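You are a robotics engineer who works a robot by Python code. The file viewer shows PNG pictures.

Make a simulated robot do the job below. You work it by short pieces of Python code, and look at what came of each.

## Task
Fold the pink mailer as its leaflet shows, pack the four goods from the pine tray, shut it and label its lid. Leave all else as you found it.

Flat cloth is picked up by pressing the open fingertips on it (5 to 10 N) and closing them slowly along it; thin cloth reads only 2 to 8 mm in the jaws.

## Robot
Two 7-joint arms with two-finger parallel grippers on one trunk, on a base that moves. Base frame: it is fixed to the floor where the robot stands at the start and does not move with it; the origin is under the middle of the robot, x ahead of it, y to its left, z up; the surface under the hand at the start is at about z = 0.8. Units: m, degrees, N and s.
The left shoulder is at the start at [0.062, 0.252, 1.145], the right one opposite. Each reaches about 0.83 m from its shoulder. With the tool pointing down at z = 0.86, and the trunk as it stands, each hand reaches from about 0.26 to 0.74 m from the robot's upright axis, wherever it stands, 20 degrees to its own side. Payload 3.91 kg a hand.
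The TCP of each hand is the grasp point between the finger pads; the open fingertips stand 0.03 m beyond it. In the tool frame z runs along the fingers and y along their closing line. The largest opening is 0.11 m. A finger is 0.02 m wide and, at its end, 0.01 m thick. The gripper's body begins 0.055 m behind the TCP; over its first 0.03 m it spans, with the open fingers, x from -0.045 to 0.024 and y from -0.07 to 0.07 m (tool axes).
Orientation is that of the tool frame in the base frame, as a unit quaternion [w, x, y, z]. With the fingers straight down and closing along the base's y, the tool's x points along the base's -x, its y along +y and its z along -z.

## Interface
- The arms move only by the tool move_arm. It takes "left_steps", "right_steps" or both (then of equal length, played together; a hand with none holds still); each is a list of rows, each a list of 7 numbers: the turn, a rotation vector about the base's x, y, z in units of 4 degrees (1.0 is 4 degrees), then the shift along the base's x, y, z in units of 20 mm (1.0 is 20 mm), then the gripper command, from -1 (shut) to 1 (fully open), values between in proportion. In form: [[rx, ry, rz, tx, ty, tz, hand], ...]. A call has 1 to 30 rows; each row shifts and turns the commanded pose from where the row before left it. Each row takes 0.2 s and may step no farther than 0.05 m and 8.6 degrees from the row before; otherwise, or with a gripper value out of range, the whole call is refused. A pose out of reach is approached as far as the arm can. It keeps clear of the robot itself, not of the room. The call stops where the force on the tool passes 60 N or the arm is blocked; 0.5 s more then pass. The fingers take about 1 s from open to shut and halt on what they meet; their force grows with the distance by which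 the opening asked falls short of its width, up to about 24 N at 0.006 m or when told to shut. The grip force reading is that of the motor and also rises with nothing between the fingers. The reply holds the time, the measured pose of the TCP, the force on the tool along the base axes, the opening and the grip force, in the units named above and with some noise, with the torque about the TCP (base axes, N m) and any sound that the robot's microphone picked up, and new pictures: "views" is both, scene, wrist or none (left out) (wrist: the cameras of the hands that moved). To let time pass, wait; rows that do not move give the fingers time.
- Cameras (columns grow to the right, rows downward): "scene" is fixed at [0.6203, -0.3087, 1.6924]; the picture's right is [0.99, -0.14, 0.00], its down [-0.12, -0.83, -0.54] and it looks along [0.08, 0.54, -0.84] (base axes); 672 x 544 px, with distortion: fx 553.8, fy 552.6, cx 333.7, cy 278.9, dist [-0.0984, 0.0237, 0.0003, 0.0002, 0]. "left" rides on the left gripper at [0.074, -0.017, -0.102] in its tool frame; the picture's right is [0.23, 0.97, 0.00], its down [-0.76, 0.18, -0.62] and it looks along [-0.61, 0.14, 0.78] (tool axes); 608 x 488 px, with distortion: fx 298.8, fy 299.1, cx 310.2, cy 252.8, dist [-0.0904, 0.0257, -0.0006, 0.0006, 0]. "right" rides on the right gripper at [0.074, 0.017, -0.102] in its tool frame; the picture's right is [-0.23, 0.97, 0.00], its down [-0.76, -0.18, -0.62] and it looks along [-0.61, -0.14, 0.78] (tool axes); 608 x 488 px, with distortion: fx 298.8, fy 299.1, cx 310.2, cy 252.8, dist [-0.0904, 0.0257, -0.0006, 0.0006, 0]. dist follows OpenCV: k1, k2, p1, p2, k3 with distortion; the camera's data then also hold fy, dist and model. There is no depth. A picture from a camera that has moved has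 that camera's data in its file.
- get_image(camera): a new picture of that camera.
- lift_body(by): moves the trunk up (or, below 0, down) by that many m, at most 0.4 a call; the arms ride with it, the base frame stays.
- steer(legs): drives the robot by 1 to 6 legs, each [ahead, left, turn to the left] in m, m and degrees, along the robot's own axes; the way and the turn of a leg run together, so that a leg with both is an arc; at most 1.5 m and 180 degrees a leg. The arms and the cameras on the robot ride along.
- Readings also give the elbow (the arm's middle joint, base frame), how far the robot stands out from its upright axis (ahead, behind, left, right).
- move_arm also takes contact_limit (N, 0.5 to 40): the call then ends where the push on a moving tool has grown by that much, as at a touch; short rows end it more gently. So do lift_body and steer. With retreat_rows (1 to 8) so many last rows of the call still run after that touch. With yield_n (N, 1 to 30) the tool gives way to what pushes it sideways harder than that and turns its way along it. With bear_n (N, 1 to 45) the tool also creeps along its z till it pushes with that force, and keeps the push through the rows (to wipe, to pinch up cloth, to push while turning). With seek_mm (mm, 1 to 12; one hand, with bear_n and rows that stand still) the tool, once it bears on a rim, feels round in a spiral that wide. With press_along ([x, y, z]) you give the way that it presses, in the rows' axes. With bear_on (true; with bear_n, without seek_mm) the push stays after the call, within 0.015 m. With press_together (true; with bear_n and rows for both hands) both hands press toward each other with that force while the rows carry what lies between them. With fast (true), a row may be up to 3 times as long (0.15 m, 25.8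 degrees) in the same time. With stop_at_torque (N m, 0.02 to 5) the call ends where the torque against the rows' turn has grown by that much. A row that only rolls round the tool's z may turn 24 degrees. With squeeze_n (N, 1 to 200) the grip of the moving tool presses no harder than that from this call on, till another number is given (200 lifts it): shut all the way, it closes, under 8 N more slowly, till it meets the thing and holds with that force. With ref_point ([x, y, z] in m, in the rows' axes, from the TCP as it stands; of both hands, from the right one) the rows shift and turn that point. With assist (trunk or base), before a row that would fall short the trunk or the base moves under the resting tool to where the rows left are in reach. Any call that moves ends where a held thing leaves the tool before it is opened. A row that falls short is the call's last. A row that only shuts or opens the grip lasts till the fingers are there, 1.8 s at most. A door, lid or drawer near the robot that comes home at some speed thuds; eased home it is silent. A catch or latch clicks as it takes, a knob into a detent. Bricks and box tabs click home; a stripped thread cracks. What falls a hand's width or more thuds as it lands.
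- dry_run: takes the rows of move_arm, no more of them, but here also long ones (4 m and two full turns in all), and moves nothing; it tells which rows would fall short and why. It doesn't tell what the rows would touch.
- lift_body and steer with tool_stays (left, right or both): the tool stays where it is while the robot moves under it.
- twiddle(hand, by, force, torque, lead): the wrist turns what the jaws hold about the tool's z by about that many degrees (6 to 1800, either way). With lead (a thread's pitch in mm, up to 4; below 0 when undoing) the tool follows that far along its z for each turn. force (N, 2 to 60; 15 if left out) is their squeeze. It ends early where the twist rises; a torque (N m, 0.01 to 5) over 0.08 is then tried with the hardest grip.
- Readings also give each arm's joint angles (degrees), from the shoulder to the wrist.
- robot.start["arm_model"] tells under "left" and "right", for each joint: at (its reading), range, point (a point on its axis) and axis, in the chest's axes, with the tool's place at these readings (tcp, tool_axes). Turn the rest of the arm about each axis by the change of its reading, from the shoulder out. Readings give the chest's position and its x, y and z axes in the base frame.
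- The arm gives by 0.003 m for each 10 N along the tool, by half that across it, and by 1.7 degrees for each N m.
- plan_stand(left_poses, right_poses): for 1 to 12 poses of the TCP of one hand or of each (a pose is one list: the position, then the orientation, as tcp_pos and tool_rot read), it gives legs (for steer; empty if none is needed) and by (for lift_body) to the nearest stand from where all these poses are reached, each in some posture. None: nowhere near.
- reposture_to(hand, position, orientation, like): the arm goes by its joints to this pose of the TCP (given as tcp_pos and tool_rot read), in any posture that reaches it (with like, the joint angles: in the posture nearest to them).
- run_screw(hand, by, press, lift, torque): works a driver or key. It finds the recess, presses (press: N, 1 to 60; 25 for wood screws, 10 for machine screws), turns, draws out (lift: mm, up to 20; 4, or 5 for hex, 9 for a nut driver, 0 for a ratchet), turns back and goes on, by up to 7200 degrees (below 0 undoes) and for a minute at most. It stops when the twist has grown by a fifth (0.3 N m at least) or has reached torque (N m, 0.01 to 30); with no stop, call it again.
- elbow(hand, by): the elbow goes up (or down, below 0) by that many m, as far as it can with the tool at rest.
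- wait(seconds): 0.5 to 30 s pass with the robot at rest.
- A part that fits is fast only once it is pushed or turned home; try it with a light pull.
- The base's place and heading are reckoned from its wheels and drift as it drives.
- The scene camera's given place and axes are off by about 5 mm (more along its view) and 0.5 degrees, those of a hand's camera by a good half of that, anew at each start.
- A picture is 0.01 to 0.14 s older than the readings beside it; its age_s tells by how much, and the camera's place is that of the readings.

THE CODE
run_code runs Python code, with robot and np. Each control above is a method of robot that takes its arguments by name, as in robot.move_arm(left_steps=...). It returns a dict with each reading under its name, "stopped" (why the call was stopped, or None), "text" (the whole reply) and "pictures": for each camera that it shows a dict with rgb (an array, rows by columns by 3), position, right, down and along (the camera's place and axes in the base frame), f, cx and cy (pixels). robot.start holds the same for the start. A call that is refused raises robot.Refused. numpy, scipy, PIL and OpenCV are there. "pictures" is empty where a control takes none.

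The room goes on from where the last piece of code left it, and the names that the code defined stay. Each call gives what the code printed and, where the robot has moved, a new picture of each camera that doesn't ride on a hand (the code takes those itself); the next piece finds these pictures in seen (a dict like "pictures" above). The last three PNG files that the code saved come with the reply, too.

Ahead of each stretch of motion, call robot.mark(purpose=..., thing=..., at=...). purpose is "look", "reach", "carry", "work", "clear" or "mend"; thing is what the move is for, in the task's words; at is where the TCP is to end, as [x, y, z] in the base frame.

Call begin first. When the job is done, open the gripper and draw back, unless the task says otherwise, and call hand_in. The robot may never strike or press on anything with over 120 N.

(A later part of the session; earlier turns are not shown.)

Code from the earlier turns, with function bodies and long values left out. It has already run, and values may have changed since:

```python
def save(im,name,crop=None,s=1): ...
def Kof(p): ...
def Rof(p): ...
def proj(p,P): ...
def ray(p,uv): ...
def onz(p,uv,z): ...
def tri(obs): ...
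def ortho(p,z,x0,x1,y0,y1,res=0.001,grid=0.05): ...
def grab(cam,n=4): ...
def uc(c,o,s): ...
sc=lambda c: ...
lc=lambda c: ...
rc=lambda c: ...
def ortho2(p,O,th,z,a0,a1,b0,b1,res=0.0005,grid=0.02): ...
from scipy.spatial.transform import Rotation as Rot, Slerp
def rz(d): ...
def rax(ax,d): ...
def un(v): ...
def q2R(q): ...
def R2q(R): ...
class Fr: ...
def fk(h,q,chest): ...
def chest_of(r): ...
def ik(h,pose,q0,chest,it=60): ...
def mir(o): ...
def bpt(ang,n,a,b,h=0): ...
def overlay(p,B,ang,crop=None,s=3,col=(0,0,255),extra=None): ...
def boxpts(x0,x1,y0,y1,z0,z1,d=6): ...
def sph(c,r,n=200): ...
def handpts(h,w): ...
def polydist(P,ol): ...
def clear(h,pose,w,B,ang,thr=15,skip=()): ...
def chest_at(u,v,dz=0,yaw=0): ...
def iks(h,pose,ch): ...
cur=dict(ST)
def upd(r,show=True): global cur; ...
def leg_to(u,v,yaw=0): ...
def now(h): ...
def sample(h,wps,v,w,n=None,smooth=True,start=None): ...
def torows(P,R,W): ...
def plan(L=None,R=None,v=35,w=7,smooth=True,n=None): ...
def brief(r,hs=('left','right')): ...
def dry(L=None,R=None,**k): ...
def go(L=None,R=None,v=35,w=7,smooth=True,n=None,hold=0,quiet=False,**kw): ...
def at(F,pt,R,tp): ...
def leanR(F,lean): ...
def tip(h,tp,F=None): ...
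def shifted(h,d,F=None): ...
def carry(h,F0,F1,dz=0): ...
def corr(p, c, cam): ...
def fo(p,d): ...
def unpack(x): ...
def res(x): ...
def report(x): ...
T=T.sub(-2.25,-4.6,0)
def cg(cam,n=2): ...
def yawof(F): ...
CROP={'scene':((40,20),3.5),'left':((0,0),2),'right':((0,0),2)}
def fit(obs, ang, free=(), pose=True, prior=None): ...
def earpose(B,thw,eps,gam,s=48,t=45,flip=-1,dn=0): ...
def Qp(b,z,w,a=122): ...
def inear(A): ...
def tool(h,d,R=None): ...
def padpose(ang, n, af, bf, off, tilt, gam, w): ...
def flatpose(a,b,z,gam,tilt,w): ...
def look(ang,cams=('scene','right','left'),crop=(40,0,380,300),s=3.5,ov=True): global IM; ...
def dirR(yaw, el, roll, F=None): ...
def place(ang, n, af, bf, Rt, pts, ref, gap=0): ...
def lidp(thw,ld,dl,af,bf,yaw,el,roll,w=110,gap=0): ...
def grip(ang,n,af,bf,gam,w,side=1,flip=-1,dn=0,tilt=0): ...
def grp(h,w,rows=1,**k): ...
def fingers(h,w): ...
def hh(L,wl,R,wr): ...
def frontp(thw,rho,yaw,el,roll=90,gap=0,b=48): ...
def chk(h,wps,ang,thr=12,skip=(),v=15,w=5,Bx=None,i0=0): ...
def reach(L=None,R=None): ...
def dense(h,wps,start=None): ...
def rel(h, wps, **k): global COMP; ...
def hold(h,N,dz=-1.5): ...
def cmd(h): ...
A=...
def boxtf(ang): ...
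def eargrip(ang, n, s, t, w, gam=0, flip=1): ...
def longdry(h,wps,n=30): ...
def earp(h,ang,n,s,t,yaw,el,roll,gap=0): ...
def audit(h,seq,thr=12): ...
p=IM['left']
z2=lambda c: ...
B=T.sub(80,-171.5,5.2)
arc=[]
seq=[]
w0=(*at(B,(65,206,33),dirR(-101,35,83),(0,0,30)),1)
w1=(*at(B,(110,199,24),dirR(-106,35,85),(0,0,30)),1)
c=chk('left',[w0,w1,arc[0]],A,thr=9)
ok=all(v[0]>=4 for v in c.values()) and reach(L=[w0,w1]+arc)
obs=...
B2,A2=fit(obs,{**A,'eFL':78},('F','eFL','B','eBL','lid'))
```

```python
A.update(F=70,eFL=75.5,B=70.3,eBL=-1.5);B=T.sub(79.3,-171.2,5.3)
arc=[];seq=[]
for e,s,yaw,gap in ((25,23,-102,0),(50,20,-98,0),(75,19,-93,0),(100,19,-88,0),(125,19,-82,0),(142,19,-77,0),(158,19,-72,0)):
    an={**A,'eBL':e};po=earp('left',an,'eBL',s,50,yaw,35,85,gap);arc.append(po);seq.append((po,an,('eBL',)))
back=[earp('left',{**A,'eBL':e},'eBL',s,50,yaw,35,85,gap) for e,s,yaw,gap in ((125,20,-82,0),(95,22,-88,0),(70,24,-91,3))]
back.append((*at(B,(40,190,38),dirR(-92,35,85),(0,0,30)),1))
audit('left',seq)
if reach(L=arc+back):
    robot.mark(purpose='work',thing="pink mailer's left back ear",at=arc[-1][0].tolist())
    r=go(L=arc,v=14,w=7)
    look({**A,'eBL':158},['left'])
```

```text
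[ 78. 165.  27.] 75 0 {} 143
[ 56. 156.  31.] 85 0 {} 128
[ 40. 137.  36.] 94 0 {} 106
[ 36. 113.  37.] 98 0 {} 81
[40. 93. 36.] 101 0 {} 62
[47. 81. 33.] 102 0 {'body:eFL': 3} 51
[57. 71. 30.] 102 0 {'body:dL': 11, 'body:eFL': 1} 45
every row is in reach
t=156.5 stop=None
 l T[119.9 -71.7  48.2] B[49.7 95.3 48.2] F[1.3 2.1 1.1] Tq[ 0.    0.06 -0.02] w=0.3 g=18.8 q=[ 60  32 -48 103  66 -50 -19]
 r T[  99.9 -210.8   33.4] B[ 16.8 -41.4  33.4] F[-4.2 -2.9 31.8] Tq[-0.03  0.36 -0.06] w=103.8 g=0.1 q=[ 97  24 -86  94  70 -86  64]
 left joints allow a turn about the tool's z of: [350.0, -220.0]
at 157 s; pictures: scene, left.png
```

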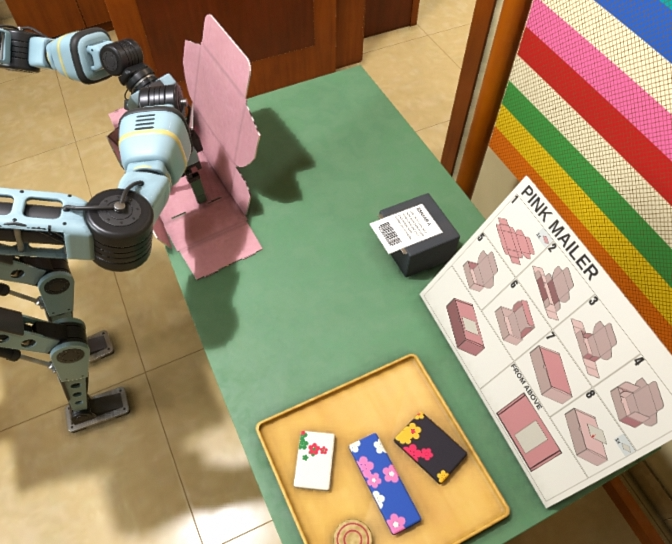

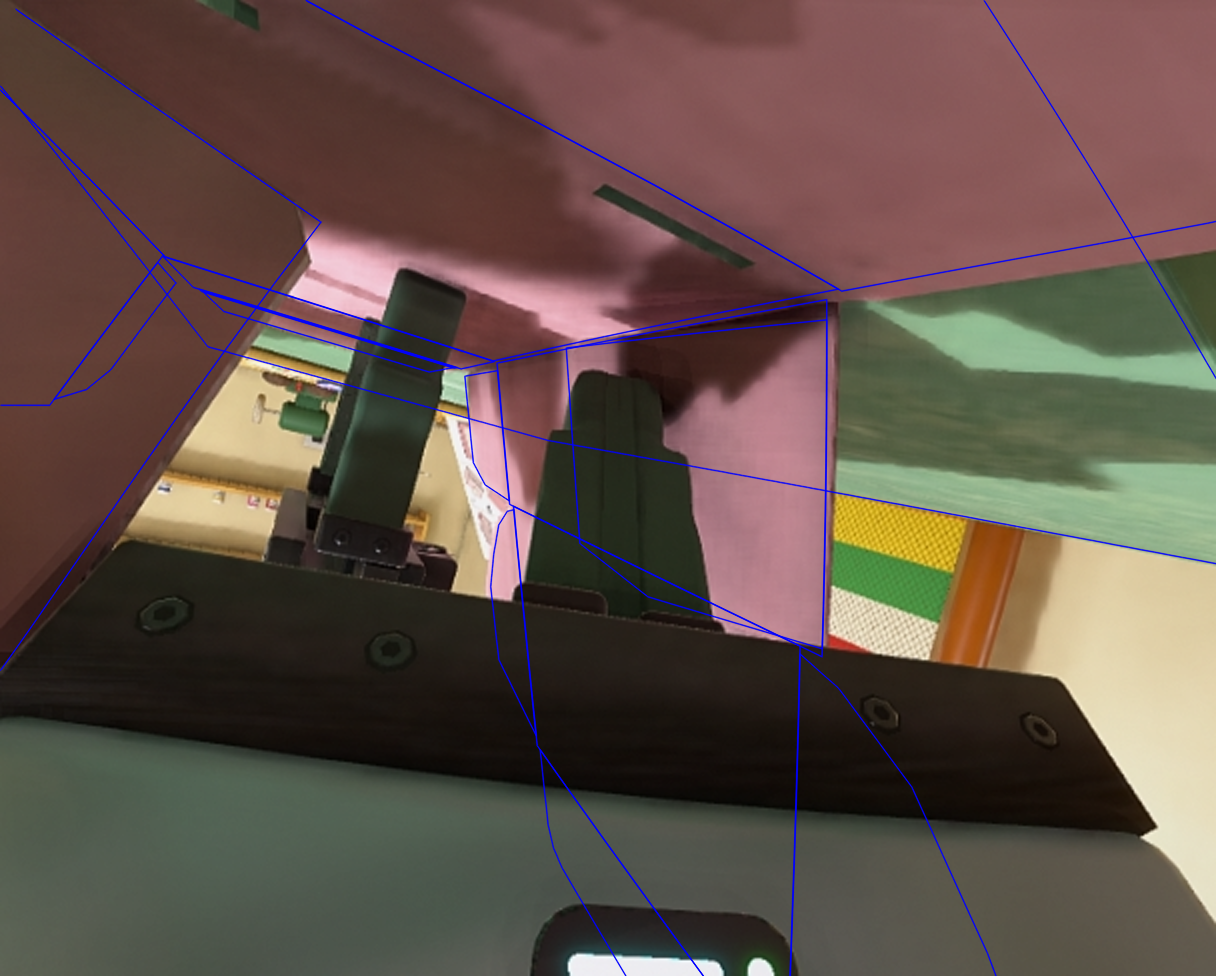

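```python
A['eBL']=78
def sidep(h,ang,n,af,r,yaw,el,roll,gap=0,w=1):
    sb=1 if n[1]=='L' else -1
    return (*place(ang,n,af,sb*(117.7+r),dirR(yaw,el,roll),fingers(h,w),(0,0,30),gap),w)
def qpath(h,wps,q=None):
    q=cur[h+'_joint angles'] if q is None else q
    for po in wps:
        q,e=ik(h,po,q,chest_of(cur),60);print(B.inv(po[0]+po[1][:,2]*.03).round(),np.round(q).astype(int),round(e))
print([ (j['range']) for j in robot.start['arm_model']['left']['joints']] if 'joints' in robot.start['arm_model']['left'] else robot.start['arm_model']['left'].keys())
up=[sidep('left',{**A,'oL':t},'iL',0,r,yaw,el,roll,gap) for t,r,yaw,el,roll,gap in ((0,143,-78,-4,90,5),(20,141,-78,0,90,0),(45,138,-80,8,90,0),(70,136,-82,16,90,0),(95,135,-84,24,90,0))]
out=back[:3]+[(*at(B,(30,200,40),dirR(-88,30,87),(0,0,30)),1),(*at(B,(8,285,28),dirR(-80,10,90),(0,0,30)),1),(*at(B,(0,297,-8),dirR(-78,-2,90),(0,0,30)),1),(*at(B,(0,284,-17),dirR(-78,-4,90),(0,0,30)),1)]
qpath('left',out+up)
c=chk('left',out+up[:1],{**A,'eBL':120},thr=10,skip=('eBL',));print(longdry('left',out+up))
```

```text
dict_keys(['at', 'range', 'point', 'axis', 'slides', 'tcp', 'tool_axes'])
[40. 93. 37.] [ 62  36 -48 101  82 -53 -34] 0
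[ 37. 116.  40.] [ 63  38 -47  99  91 -58 -44] 0
[ 45. 144.  39.] [ 63  39 -45  95  96 -62 -52] 0
[ 30. 200.  40.] [ 53  47 -37  98 105 -60 -62] 0
[  8. 285.  28.] [ 29  44 -11  92 124 -65 -89] 0
[  0. 297.  -8.] [  26   30   -1   79  125  -78 -100] 0
[ -0. 284. -17.] [  27   25    2   77  121  -81 -101] 0
[  0. 261. -15.] [ 27  22   3  79 117 -80 -99] 0
[ -0. 254.  39.] [ 25  24   5  93 113 -75 -86] 0
[  0. 223.  91.] [ 29  29   0 106 105 -70 -69] 0
[  0. 172. 126.] [ 37  32 -10 114  95 -67 -52] 0
[ -0. 112. 136.] [ 49  31 -23 116  84 -67 -38] 0
left 26 {'body:eFL': (1, 0), 'f+:iL': (7, 25), 'f-:iL': (7, 25)}
every row is in reach
at 157 s; pictures: scene
```

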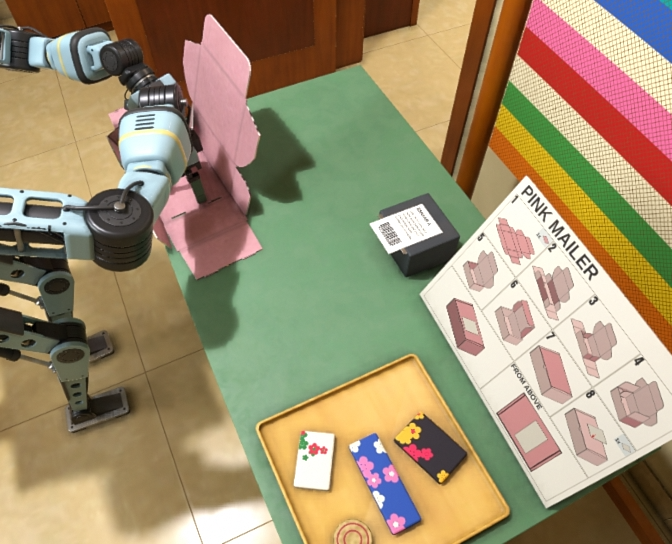

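```python
robot.mark(purpose='reach',thing="pink mailer's left side wall",at=up[0][0].tolist())
r=go(L=out[:4],v=22,w=7,quiet=True)
look(A,['left']);IM1=IM['left'];save(overlay(IM1,B,A,None,2),'a.png')
r=go(L=out[4:]+up[:1],v=28,w=7)
look(A,['scene','left'])
```

```text
t=160.5 stop=None
 l T[ 45.8 116.1 -16. ] B[ -6.8 289.1 -16. ] F[-0.2  0.1  0.8] Tq[ 0.04  0.   -0.01] w=0.3 g=18.7 q=[  28   35  -15   80  137  -69 -108]
 r T[  99.9 -210.8   33.4] B[ 16.8 -41.4  33.4] F[-3.1 -3.8 32.3] Tq[-0.02  0.38 -0.02] w=103.8 g=0.0 q=[ 97  24 -86  94  70 -86  64]
 left joints allow a turn about the tool's z of: [70.0, -290.0]
at 161 s; pictures: scene, a.png, scene.png, left.png
```

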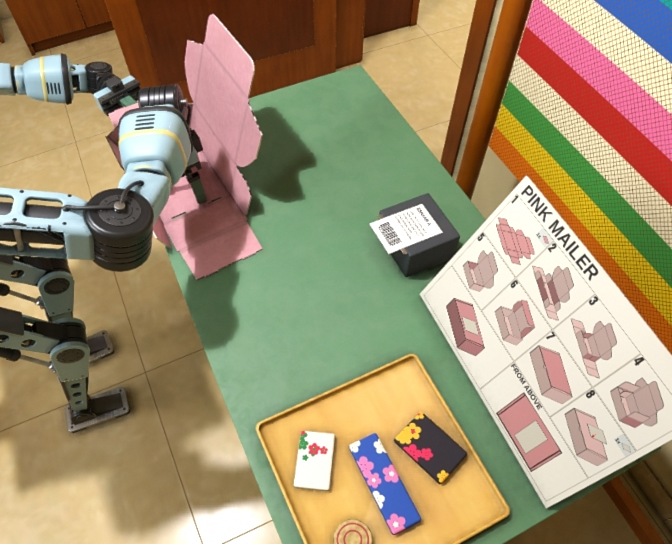

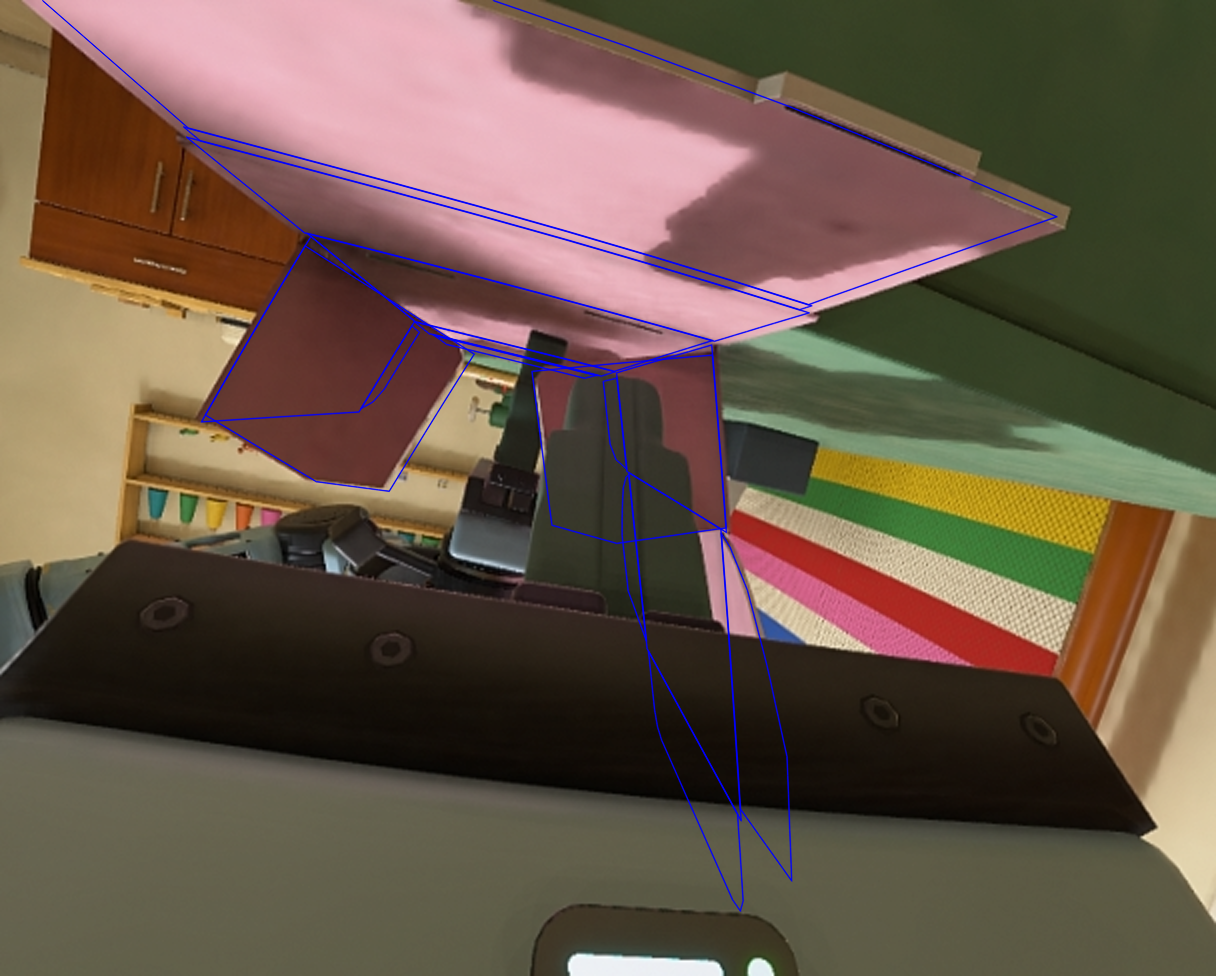

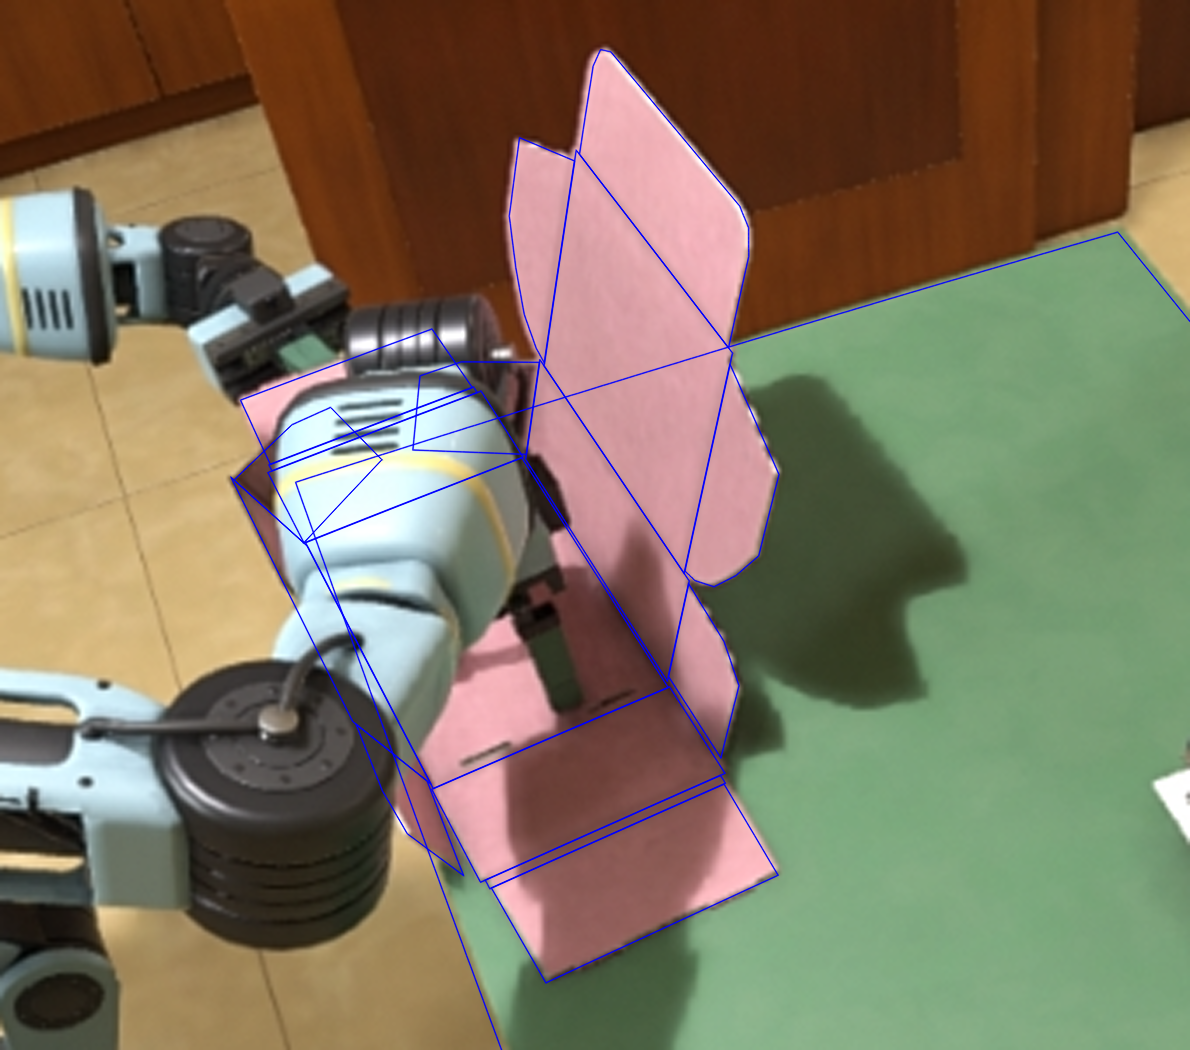

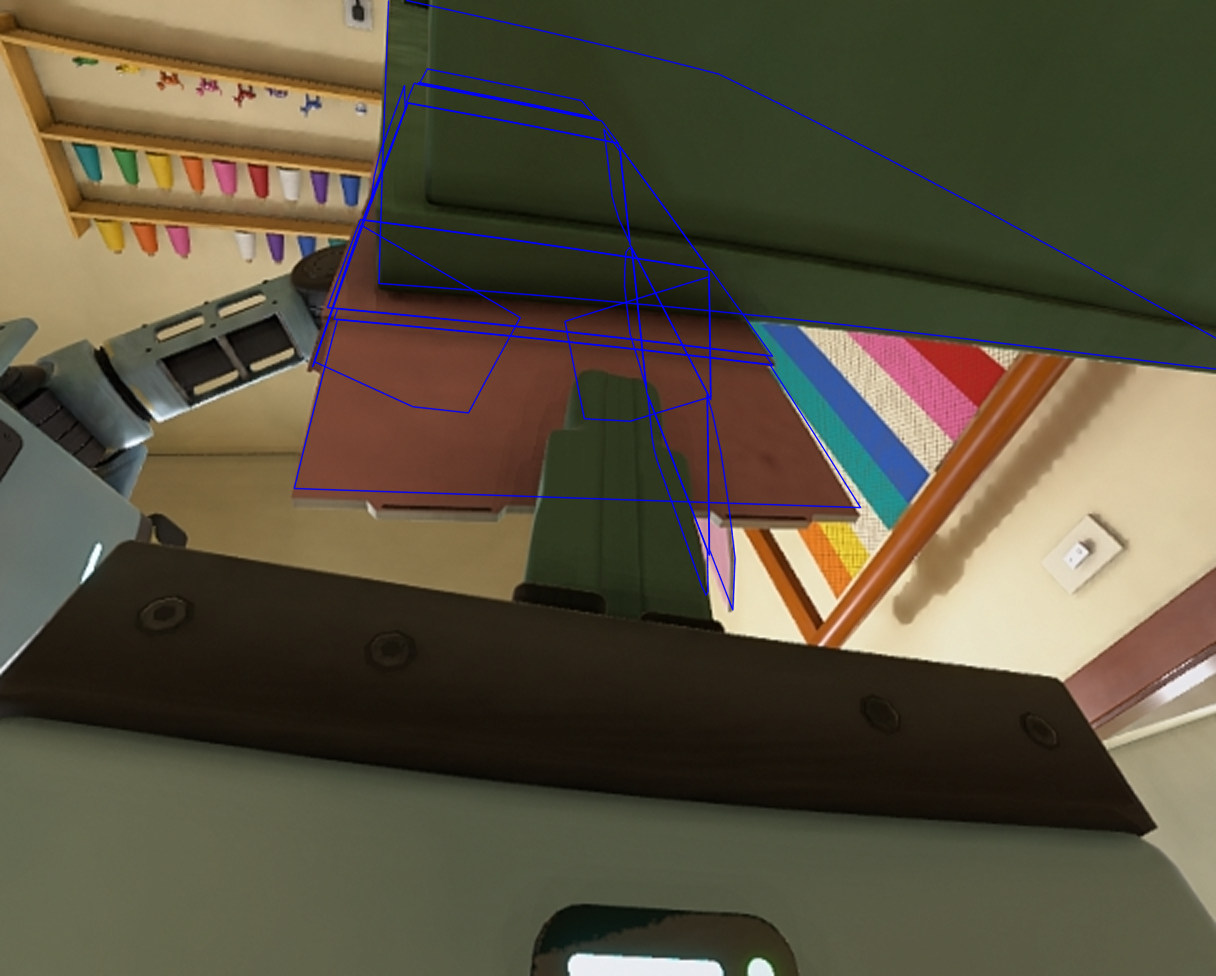

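```python
robot.mark(purpose='work',thing="pink mailer's left side wall",at=up[-1][0].tolist())
r=go(L=up[1:],v=22,w=7,hold=2)
look({**A,'oL':95,'eFL':95,'eBL':95},['scene','left','right'])
```

```text
t=164.1 stop=None
 l T[ 63.  -32.5 148.7] B[ -3.4 139.6 148.7] F[-0.   0.8  0.7] Tq[-0.01  0.    0.  ] w=0.3 g=18.9 q=[ 62  47 -44 116  94 -48 -37]
 r T[  99.9 -210.8   33.4] B[ 16.8 -41.4  33.4] F[-3.2 -3.  31.6] Tq[0.   0.39 0.  ] w=103.8 g=0.0 q=[ 97  24 -86  94  70 -86  64]
 left joints allow a turn about the tool's z of: [130.0, -210.0]
at 164 s; pictures: scene, scene.png, left.png, right.png
```

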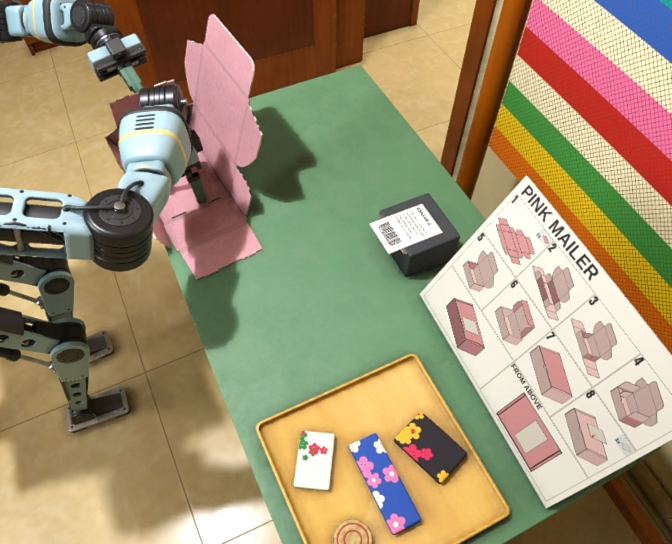

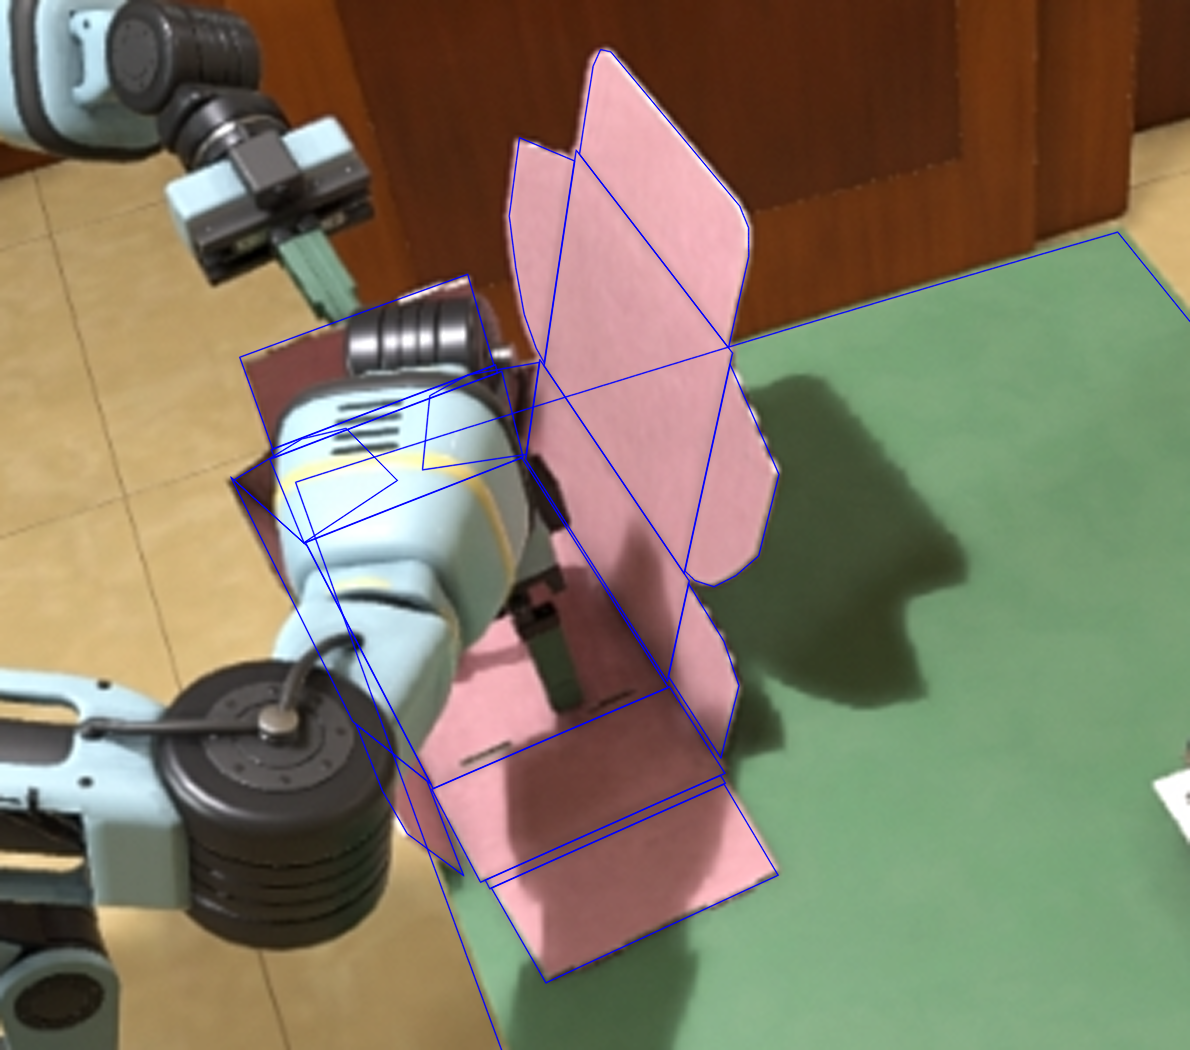

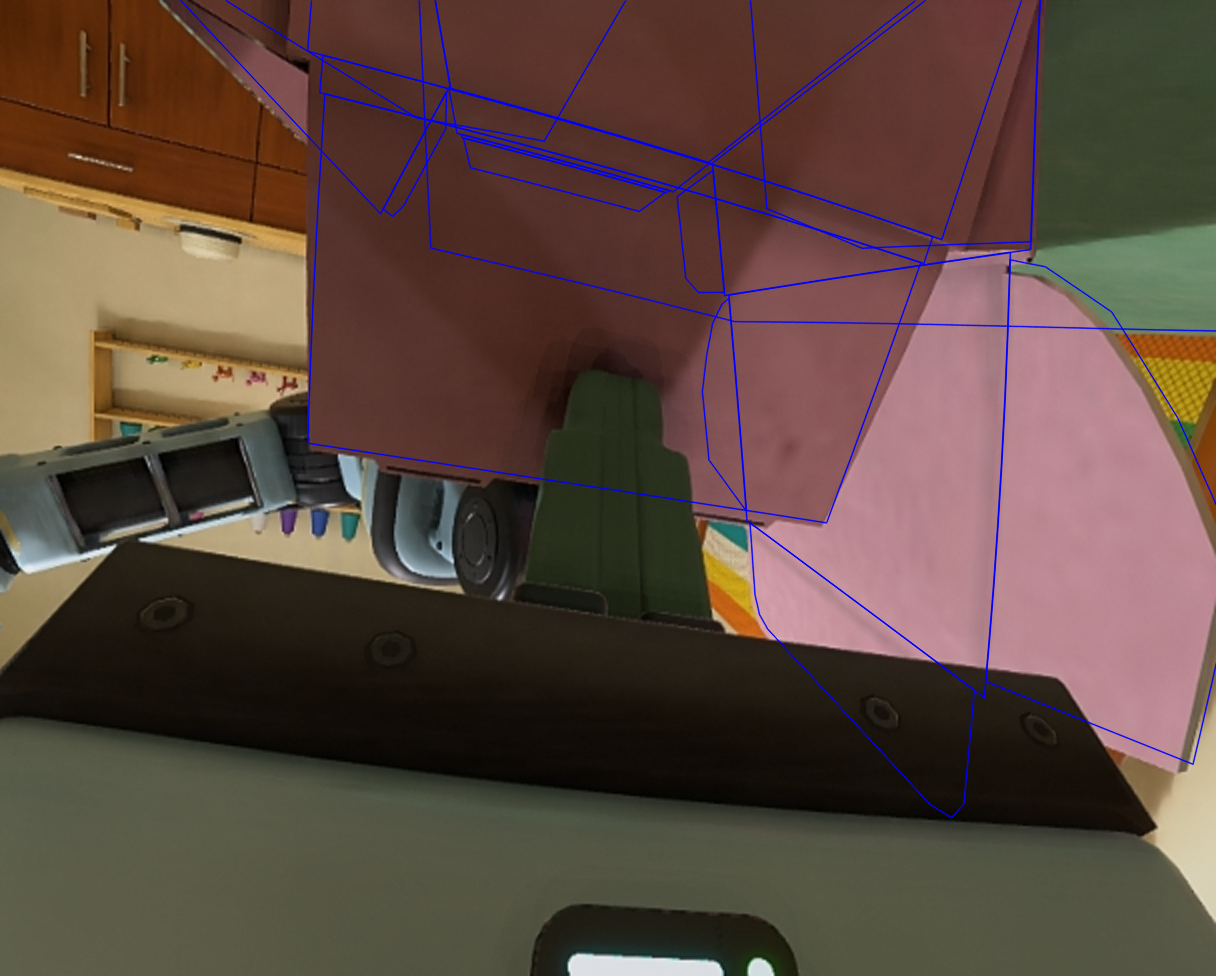

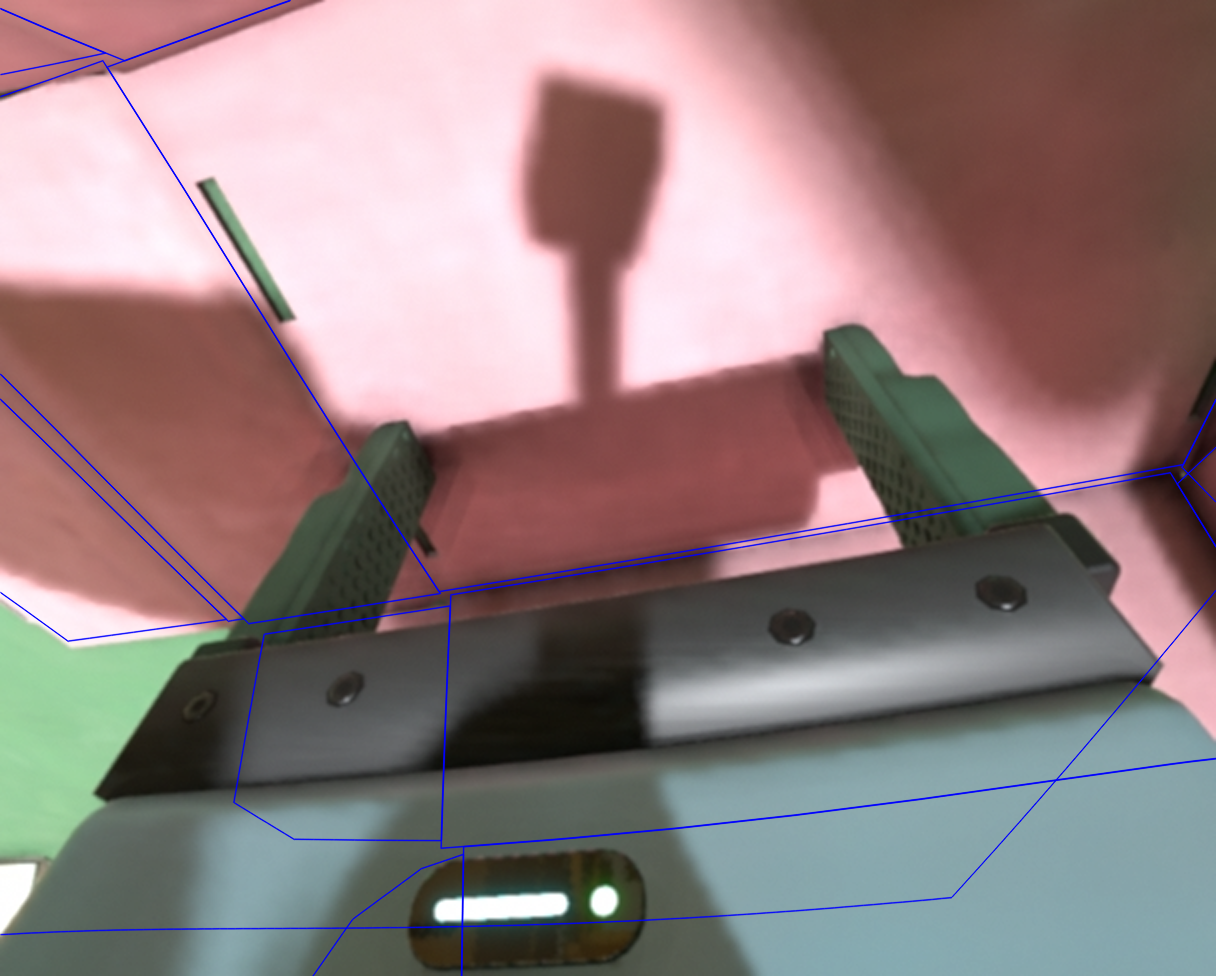

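```python
pre=[];seq=[]
for t,d,r_,el in ((95,15,138,31),(96,30,139,38),(97,44,140,45)):
    an={**A,'oL':t,'tL':d,'eFL':105,'eBL':105};po=sidep('left',an,'iL',0,r_,-86,el,90);pre.append(po);seq.append((po,an,('iL',)))
audit('left',seq)
if reach(L=pre):
    robot.mark(purpose='work',thing="pink mailer's left side wall, top crease",at=pre[-1][0].tolist())
    r=go(L=pre,v=11,w=5,hold=2)
    look(an,['scene','left','right'])
```

```text
[ -0.  94. 137.] 114 0 {} 71
[ -0.  75. 130.] 113 0 {} 51
[  0.  62. 120.] 112 0 {} 37
every row is in reach
t=166.1 stop=None
 l T[ 70.3 -87.2 141.2] B[ -1.2  84.5 141.2] F[0.7 1.3 1.5] Tq[ 0.04 -0.01  0.01] w=0.3 g=18.5 q=[ 79  36 -57 112  78 -65 -18]
 r T[  99.9 -210.7   33.4] B[ 16.9 -41.3  33.4] F[-2.7 -3.2 31.3] Tq[-0.01  0.37 -0.01] w=103.8 g=0.1 q=[ 97  24 -86  94  70 -86  64]
 left joints allow a turn about the tool's z of: [150.0, -210.0]
at 166 s; pictures: scene, scene.png, left.png, right.png
```

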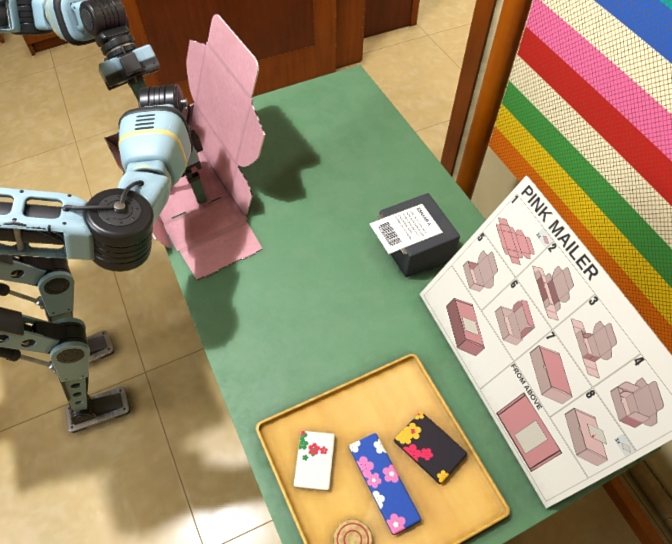

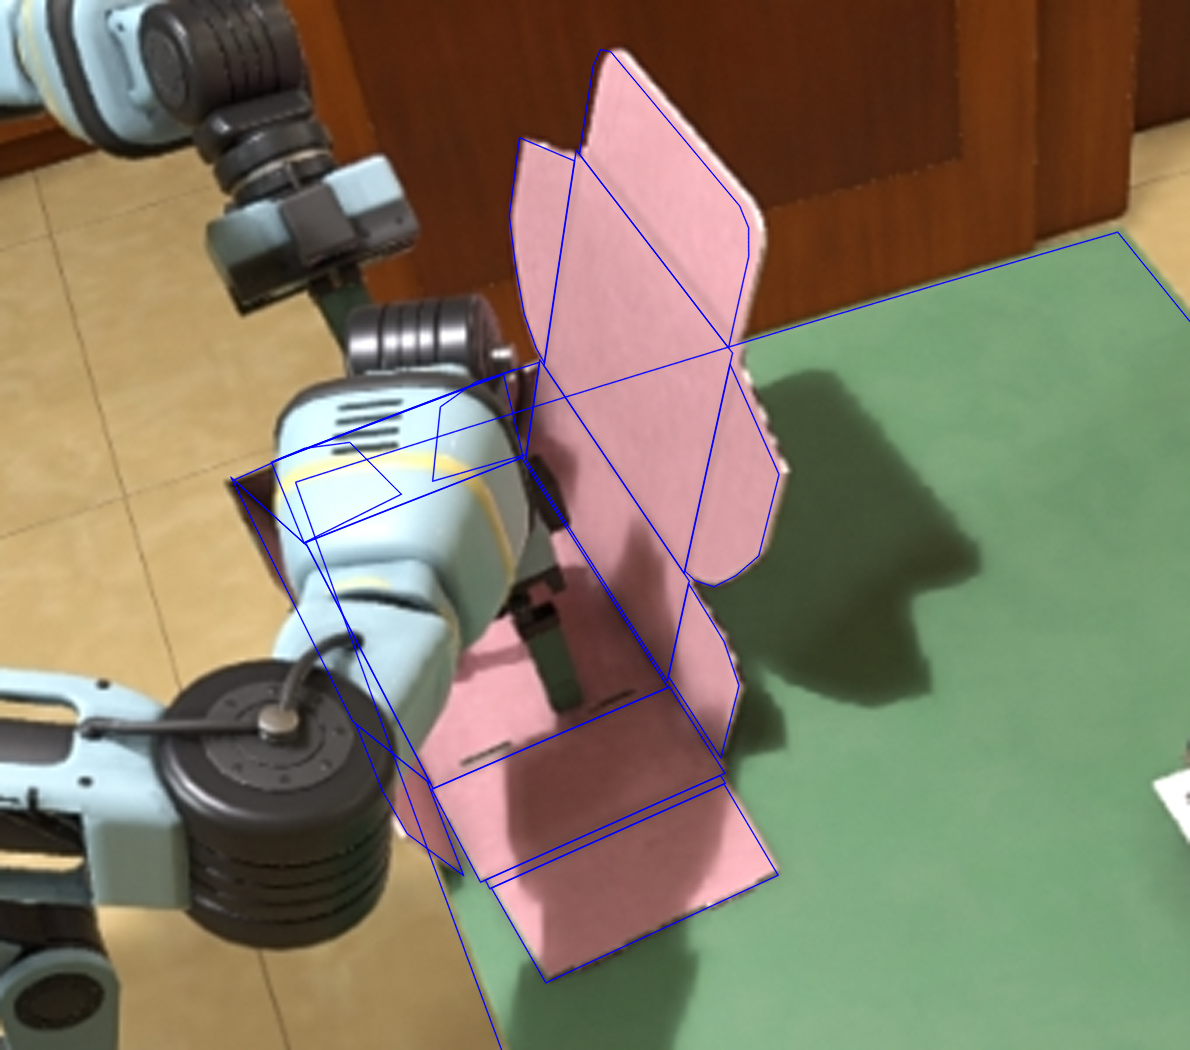

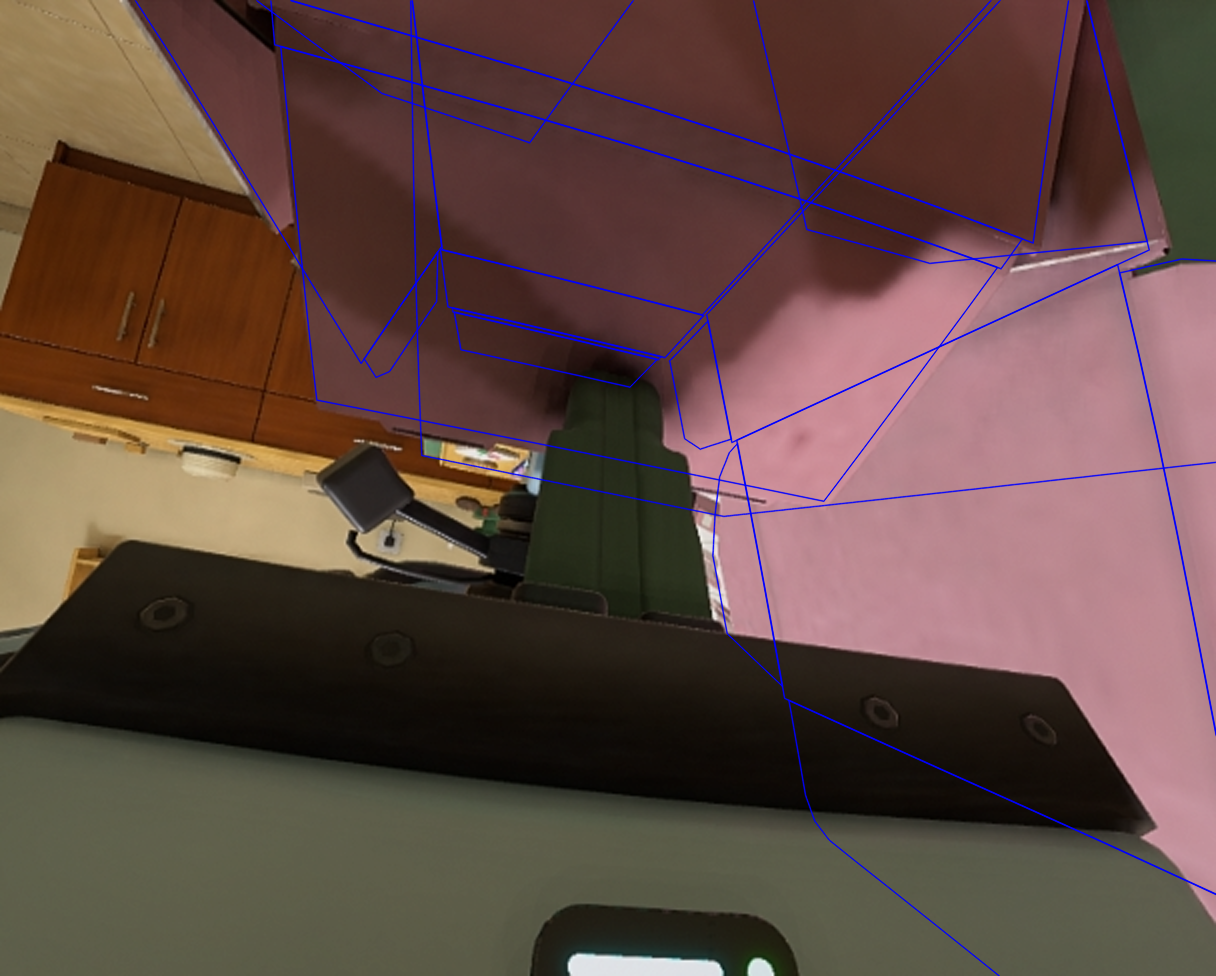

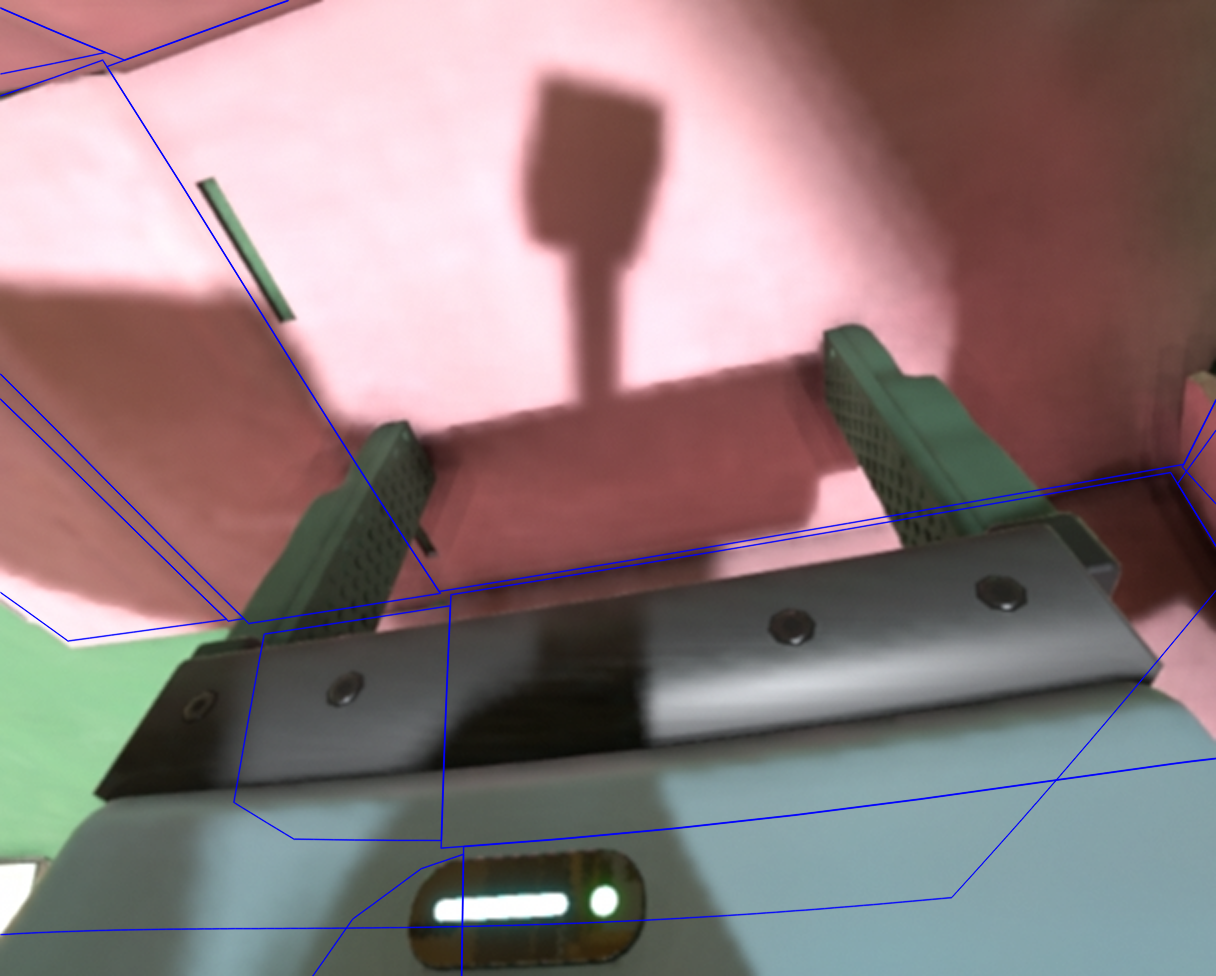

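```python
A.update(oL=54,tL=22,eFL=76,eBL=78,eFR=-3,eBR=0)
B0=B
B1=T.sub(70,-176,-7.5)
print(T.inv(B1.p(-70.6,-276.6,0)),T.inv(B1.p(-75,-117,0)))
ease=[sidep('left',{**A,'oL':t,'tL':d},'iL',0,r_,-86,el,90,gap) for t,d,r_,el,gap in ((93,28,140,43,0),(75,26,143,42,0),(56,23,150,45,2))]
qpath('left',ease)
B=B1
print('R ears')
for roll,el in ((90,42),(180,45),(270,35),(135,45)):
    print('roll',roll)
    seq=[]
    for n,lst in (('eFR',((0,26,76,5),(50,20,84,0),(100,19,94,0),(158,19,108,0))),('eBR',((0,26,106,5),(50,20,98,0),(100,19,88,0),(158,19,72,0)))):
        for e,s,yaw,gap in lst:
            an={**A,n:e}
            if n=='eBR': an['eFR']=76
            po=earp('right',an,n,s,50,yaw,el,roll,gap);seq.append((po,an,(n,)))
    q=cur['right_joint angles']
    for po,an,sk in seq:
        q,e=ik('right',po,q,chest_of(cur),80)
        print(B.inv(po[0]+po[1][:,2]*.03).round(),np.round(q).astype(int),round(e),{k:v for k,v in clear('right',po,1,B,an,10).items() if not(k[0]=='f' and k.split(':')[1] in sk)})
B=B0
print(robot.start['arm_model']['right']['range'])
```

```text
[ -36.1   -441.018    0.   ] [ -19.63 -282.21    0.  ]
[  0.  85. 135.] [ 79  40 -55 114  82 -64 -20] 0
[ -0. 133. 142.] [ 76  47 -51 116  89 -63 -25] 0
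[ -0. 187. 135.] [ 75  55 -49 117  94 -65 -32] 0
R ears
roll 90
[-110. -164.   17.] [ 82  81 -96 134  76 -20 -24] 0 {}
[ -55. -157.   30.] [ 85  74 -88 122 104 -32 -50] 0 {}
[ -34. -114.   37.] [ 84  64 -82 114 108 -42 -56] 0 {}
[-55. -71.  29.] [ 82  54 -78 110 109 -52 -63] 0 {}
[ 110. -164.   18.] [ 85  43 -66  64 118 -77 -90] 0 {}
[  56. -157.   31.] [ 76  54 -62  89 114 -64 -73] 0 {}
[  36. -114.   38.] [ 74  56 -63 103 103 -51 -53] 0 {}
[ 56. -72.  30.] [ 75  52 -68 107  79 -40 -21] 0 {'body:eFR': 1}
roll 180
[-108. -164.   17.] [ 66  80 -76 135  73 -28  70] 0 {}
[ -55. -157.   30.] [ 72  73 -72 123  96 -38  47] 0 {}
[ -34. -114.   37.] [ 76  62 -70 115 100 -49  40] 0 {}
[-55. -72.  29.] [ 77  53 -70 111 101 -58  32] 0 {}
[ 109. -164.   19.] [ 83  42 -63  67 112 -78   4] 0 {}
[  56. -157.   31.] [ 75  53 -60  90 109 -66  20] 0 {}
[  35. -115.   38.] [ 74  55 -61 104  98 -54  41] 0 {}
[ 56. -72.  30.] [ 74  51 -65 108  77 -46  72] 0 {}
roll 270
[-108. -164.   17.] [ 50  81 -65 131  98 -17 130] 0 {}
[ -55. -156.   30.] [ 56  73 -59 120 112 -34 117] 0 {}
[ -35. -113.   37.] [ 62  61 -57 112 110 -48 117] 0 {}
[-56. -71.  29.] [ 65  52 -59 107 109 -59 111] 0 {}
[ 109. -164.   19.] [ 77  39 -53  59 115 -84  87] 0 {}
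[  56. -156.   31.] [ 65  50 -47  86 114 -69 102] 0 {}
[  36. -113.   37.] [ 61  53 -49 101 105 -54 120] 0 {}
[ 57. -71.  30.] [ 60  49 -50 106  81 -42 148] 0 {'body:eFR': 1}
roll 135
[-105. -164.   19.] [ 74  80 -84 134  74 -27  25] 0 {}
[ -54. -155.   31.] [ 79  73 -80 123  97 -37   2] 0 {}
[ -34. -116.   37.] [ 81  63 -76 115 102 -47  -6] 0 {}
[-54. -72.  30.] [ 81  53 -75 111 104 -56 -14] 0 {}
[ 110. -164.   18.] [ 85  43 -66  66 114 -77 -42] 0 {'f-:table': 8}
[  55. -156.   32.] [ 77  54 -63  91 110 -65 -25] 0 {}
[  35. -116.   38.] [ 76  56 -64 104 100 -53  -4] 0 {}
[ 55. -72.  30.] [ 77  51 -68 108  77 -44  27] 0 {}
[[-66.0, 170.0], [-23.0, 147.0], [-147.0, 147.0], [2.0, 144.0], [-164.0, 164.0], [-115.0, 115.0], [-172.0, 172.0]]
at 166 s; pictures: none, as the robot has not moved
```

```python
B1=T.sub(55,-174,-4.3)
Rr=now('right')[1];Rv=leanR(B0,3)
print(np.degrees(Rot.from_matrix(Rr@Rv.T).magnitude()))
pr=lambda F,a,b,z,w=104:(*at(F,(a,b,z),leanR(F,3),(0,0,30)),w)
Bm=T.sub(67,-172.6,0.5)
Rw=[pr(B0,14,-41.5,8),pr(B0,-25,-43,8),pr(B0,-62,-44,7.5),pr(Bm,-65.5,-44,7.5),pr(B1,-65.5,-44,7.5)]
Lw=[(*at(B0,(0,196,165),dirR(-87,56,100),(0,0,30)),20),(*at(B0,(-2,165,190),dirR(-90,70,120),(0,0,30)),60)]
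c1=chk('right',Rw[:3],A,thr=6,skip=('base',));
print(reach(L=ease+Lw,R=Rw))
robot.mark(purpose='clear',thing="pink mailer's left side wall",at=ease[-1][0].tolist())
r=go(L=ease,v=25,w=7,quiet=True)
look(A,['scene','left'])
```

```text
0.3442044323023075
right 8 {'f+:table': (-2, 0), 'f-:table': (-2, 0), 'f+:F': (5, 7), 'f-:F': (5, 7)}
every row is in reach
True
at 168 s; pictures: scene, scene.png, left.png
```

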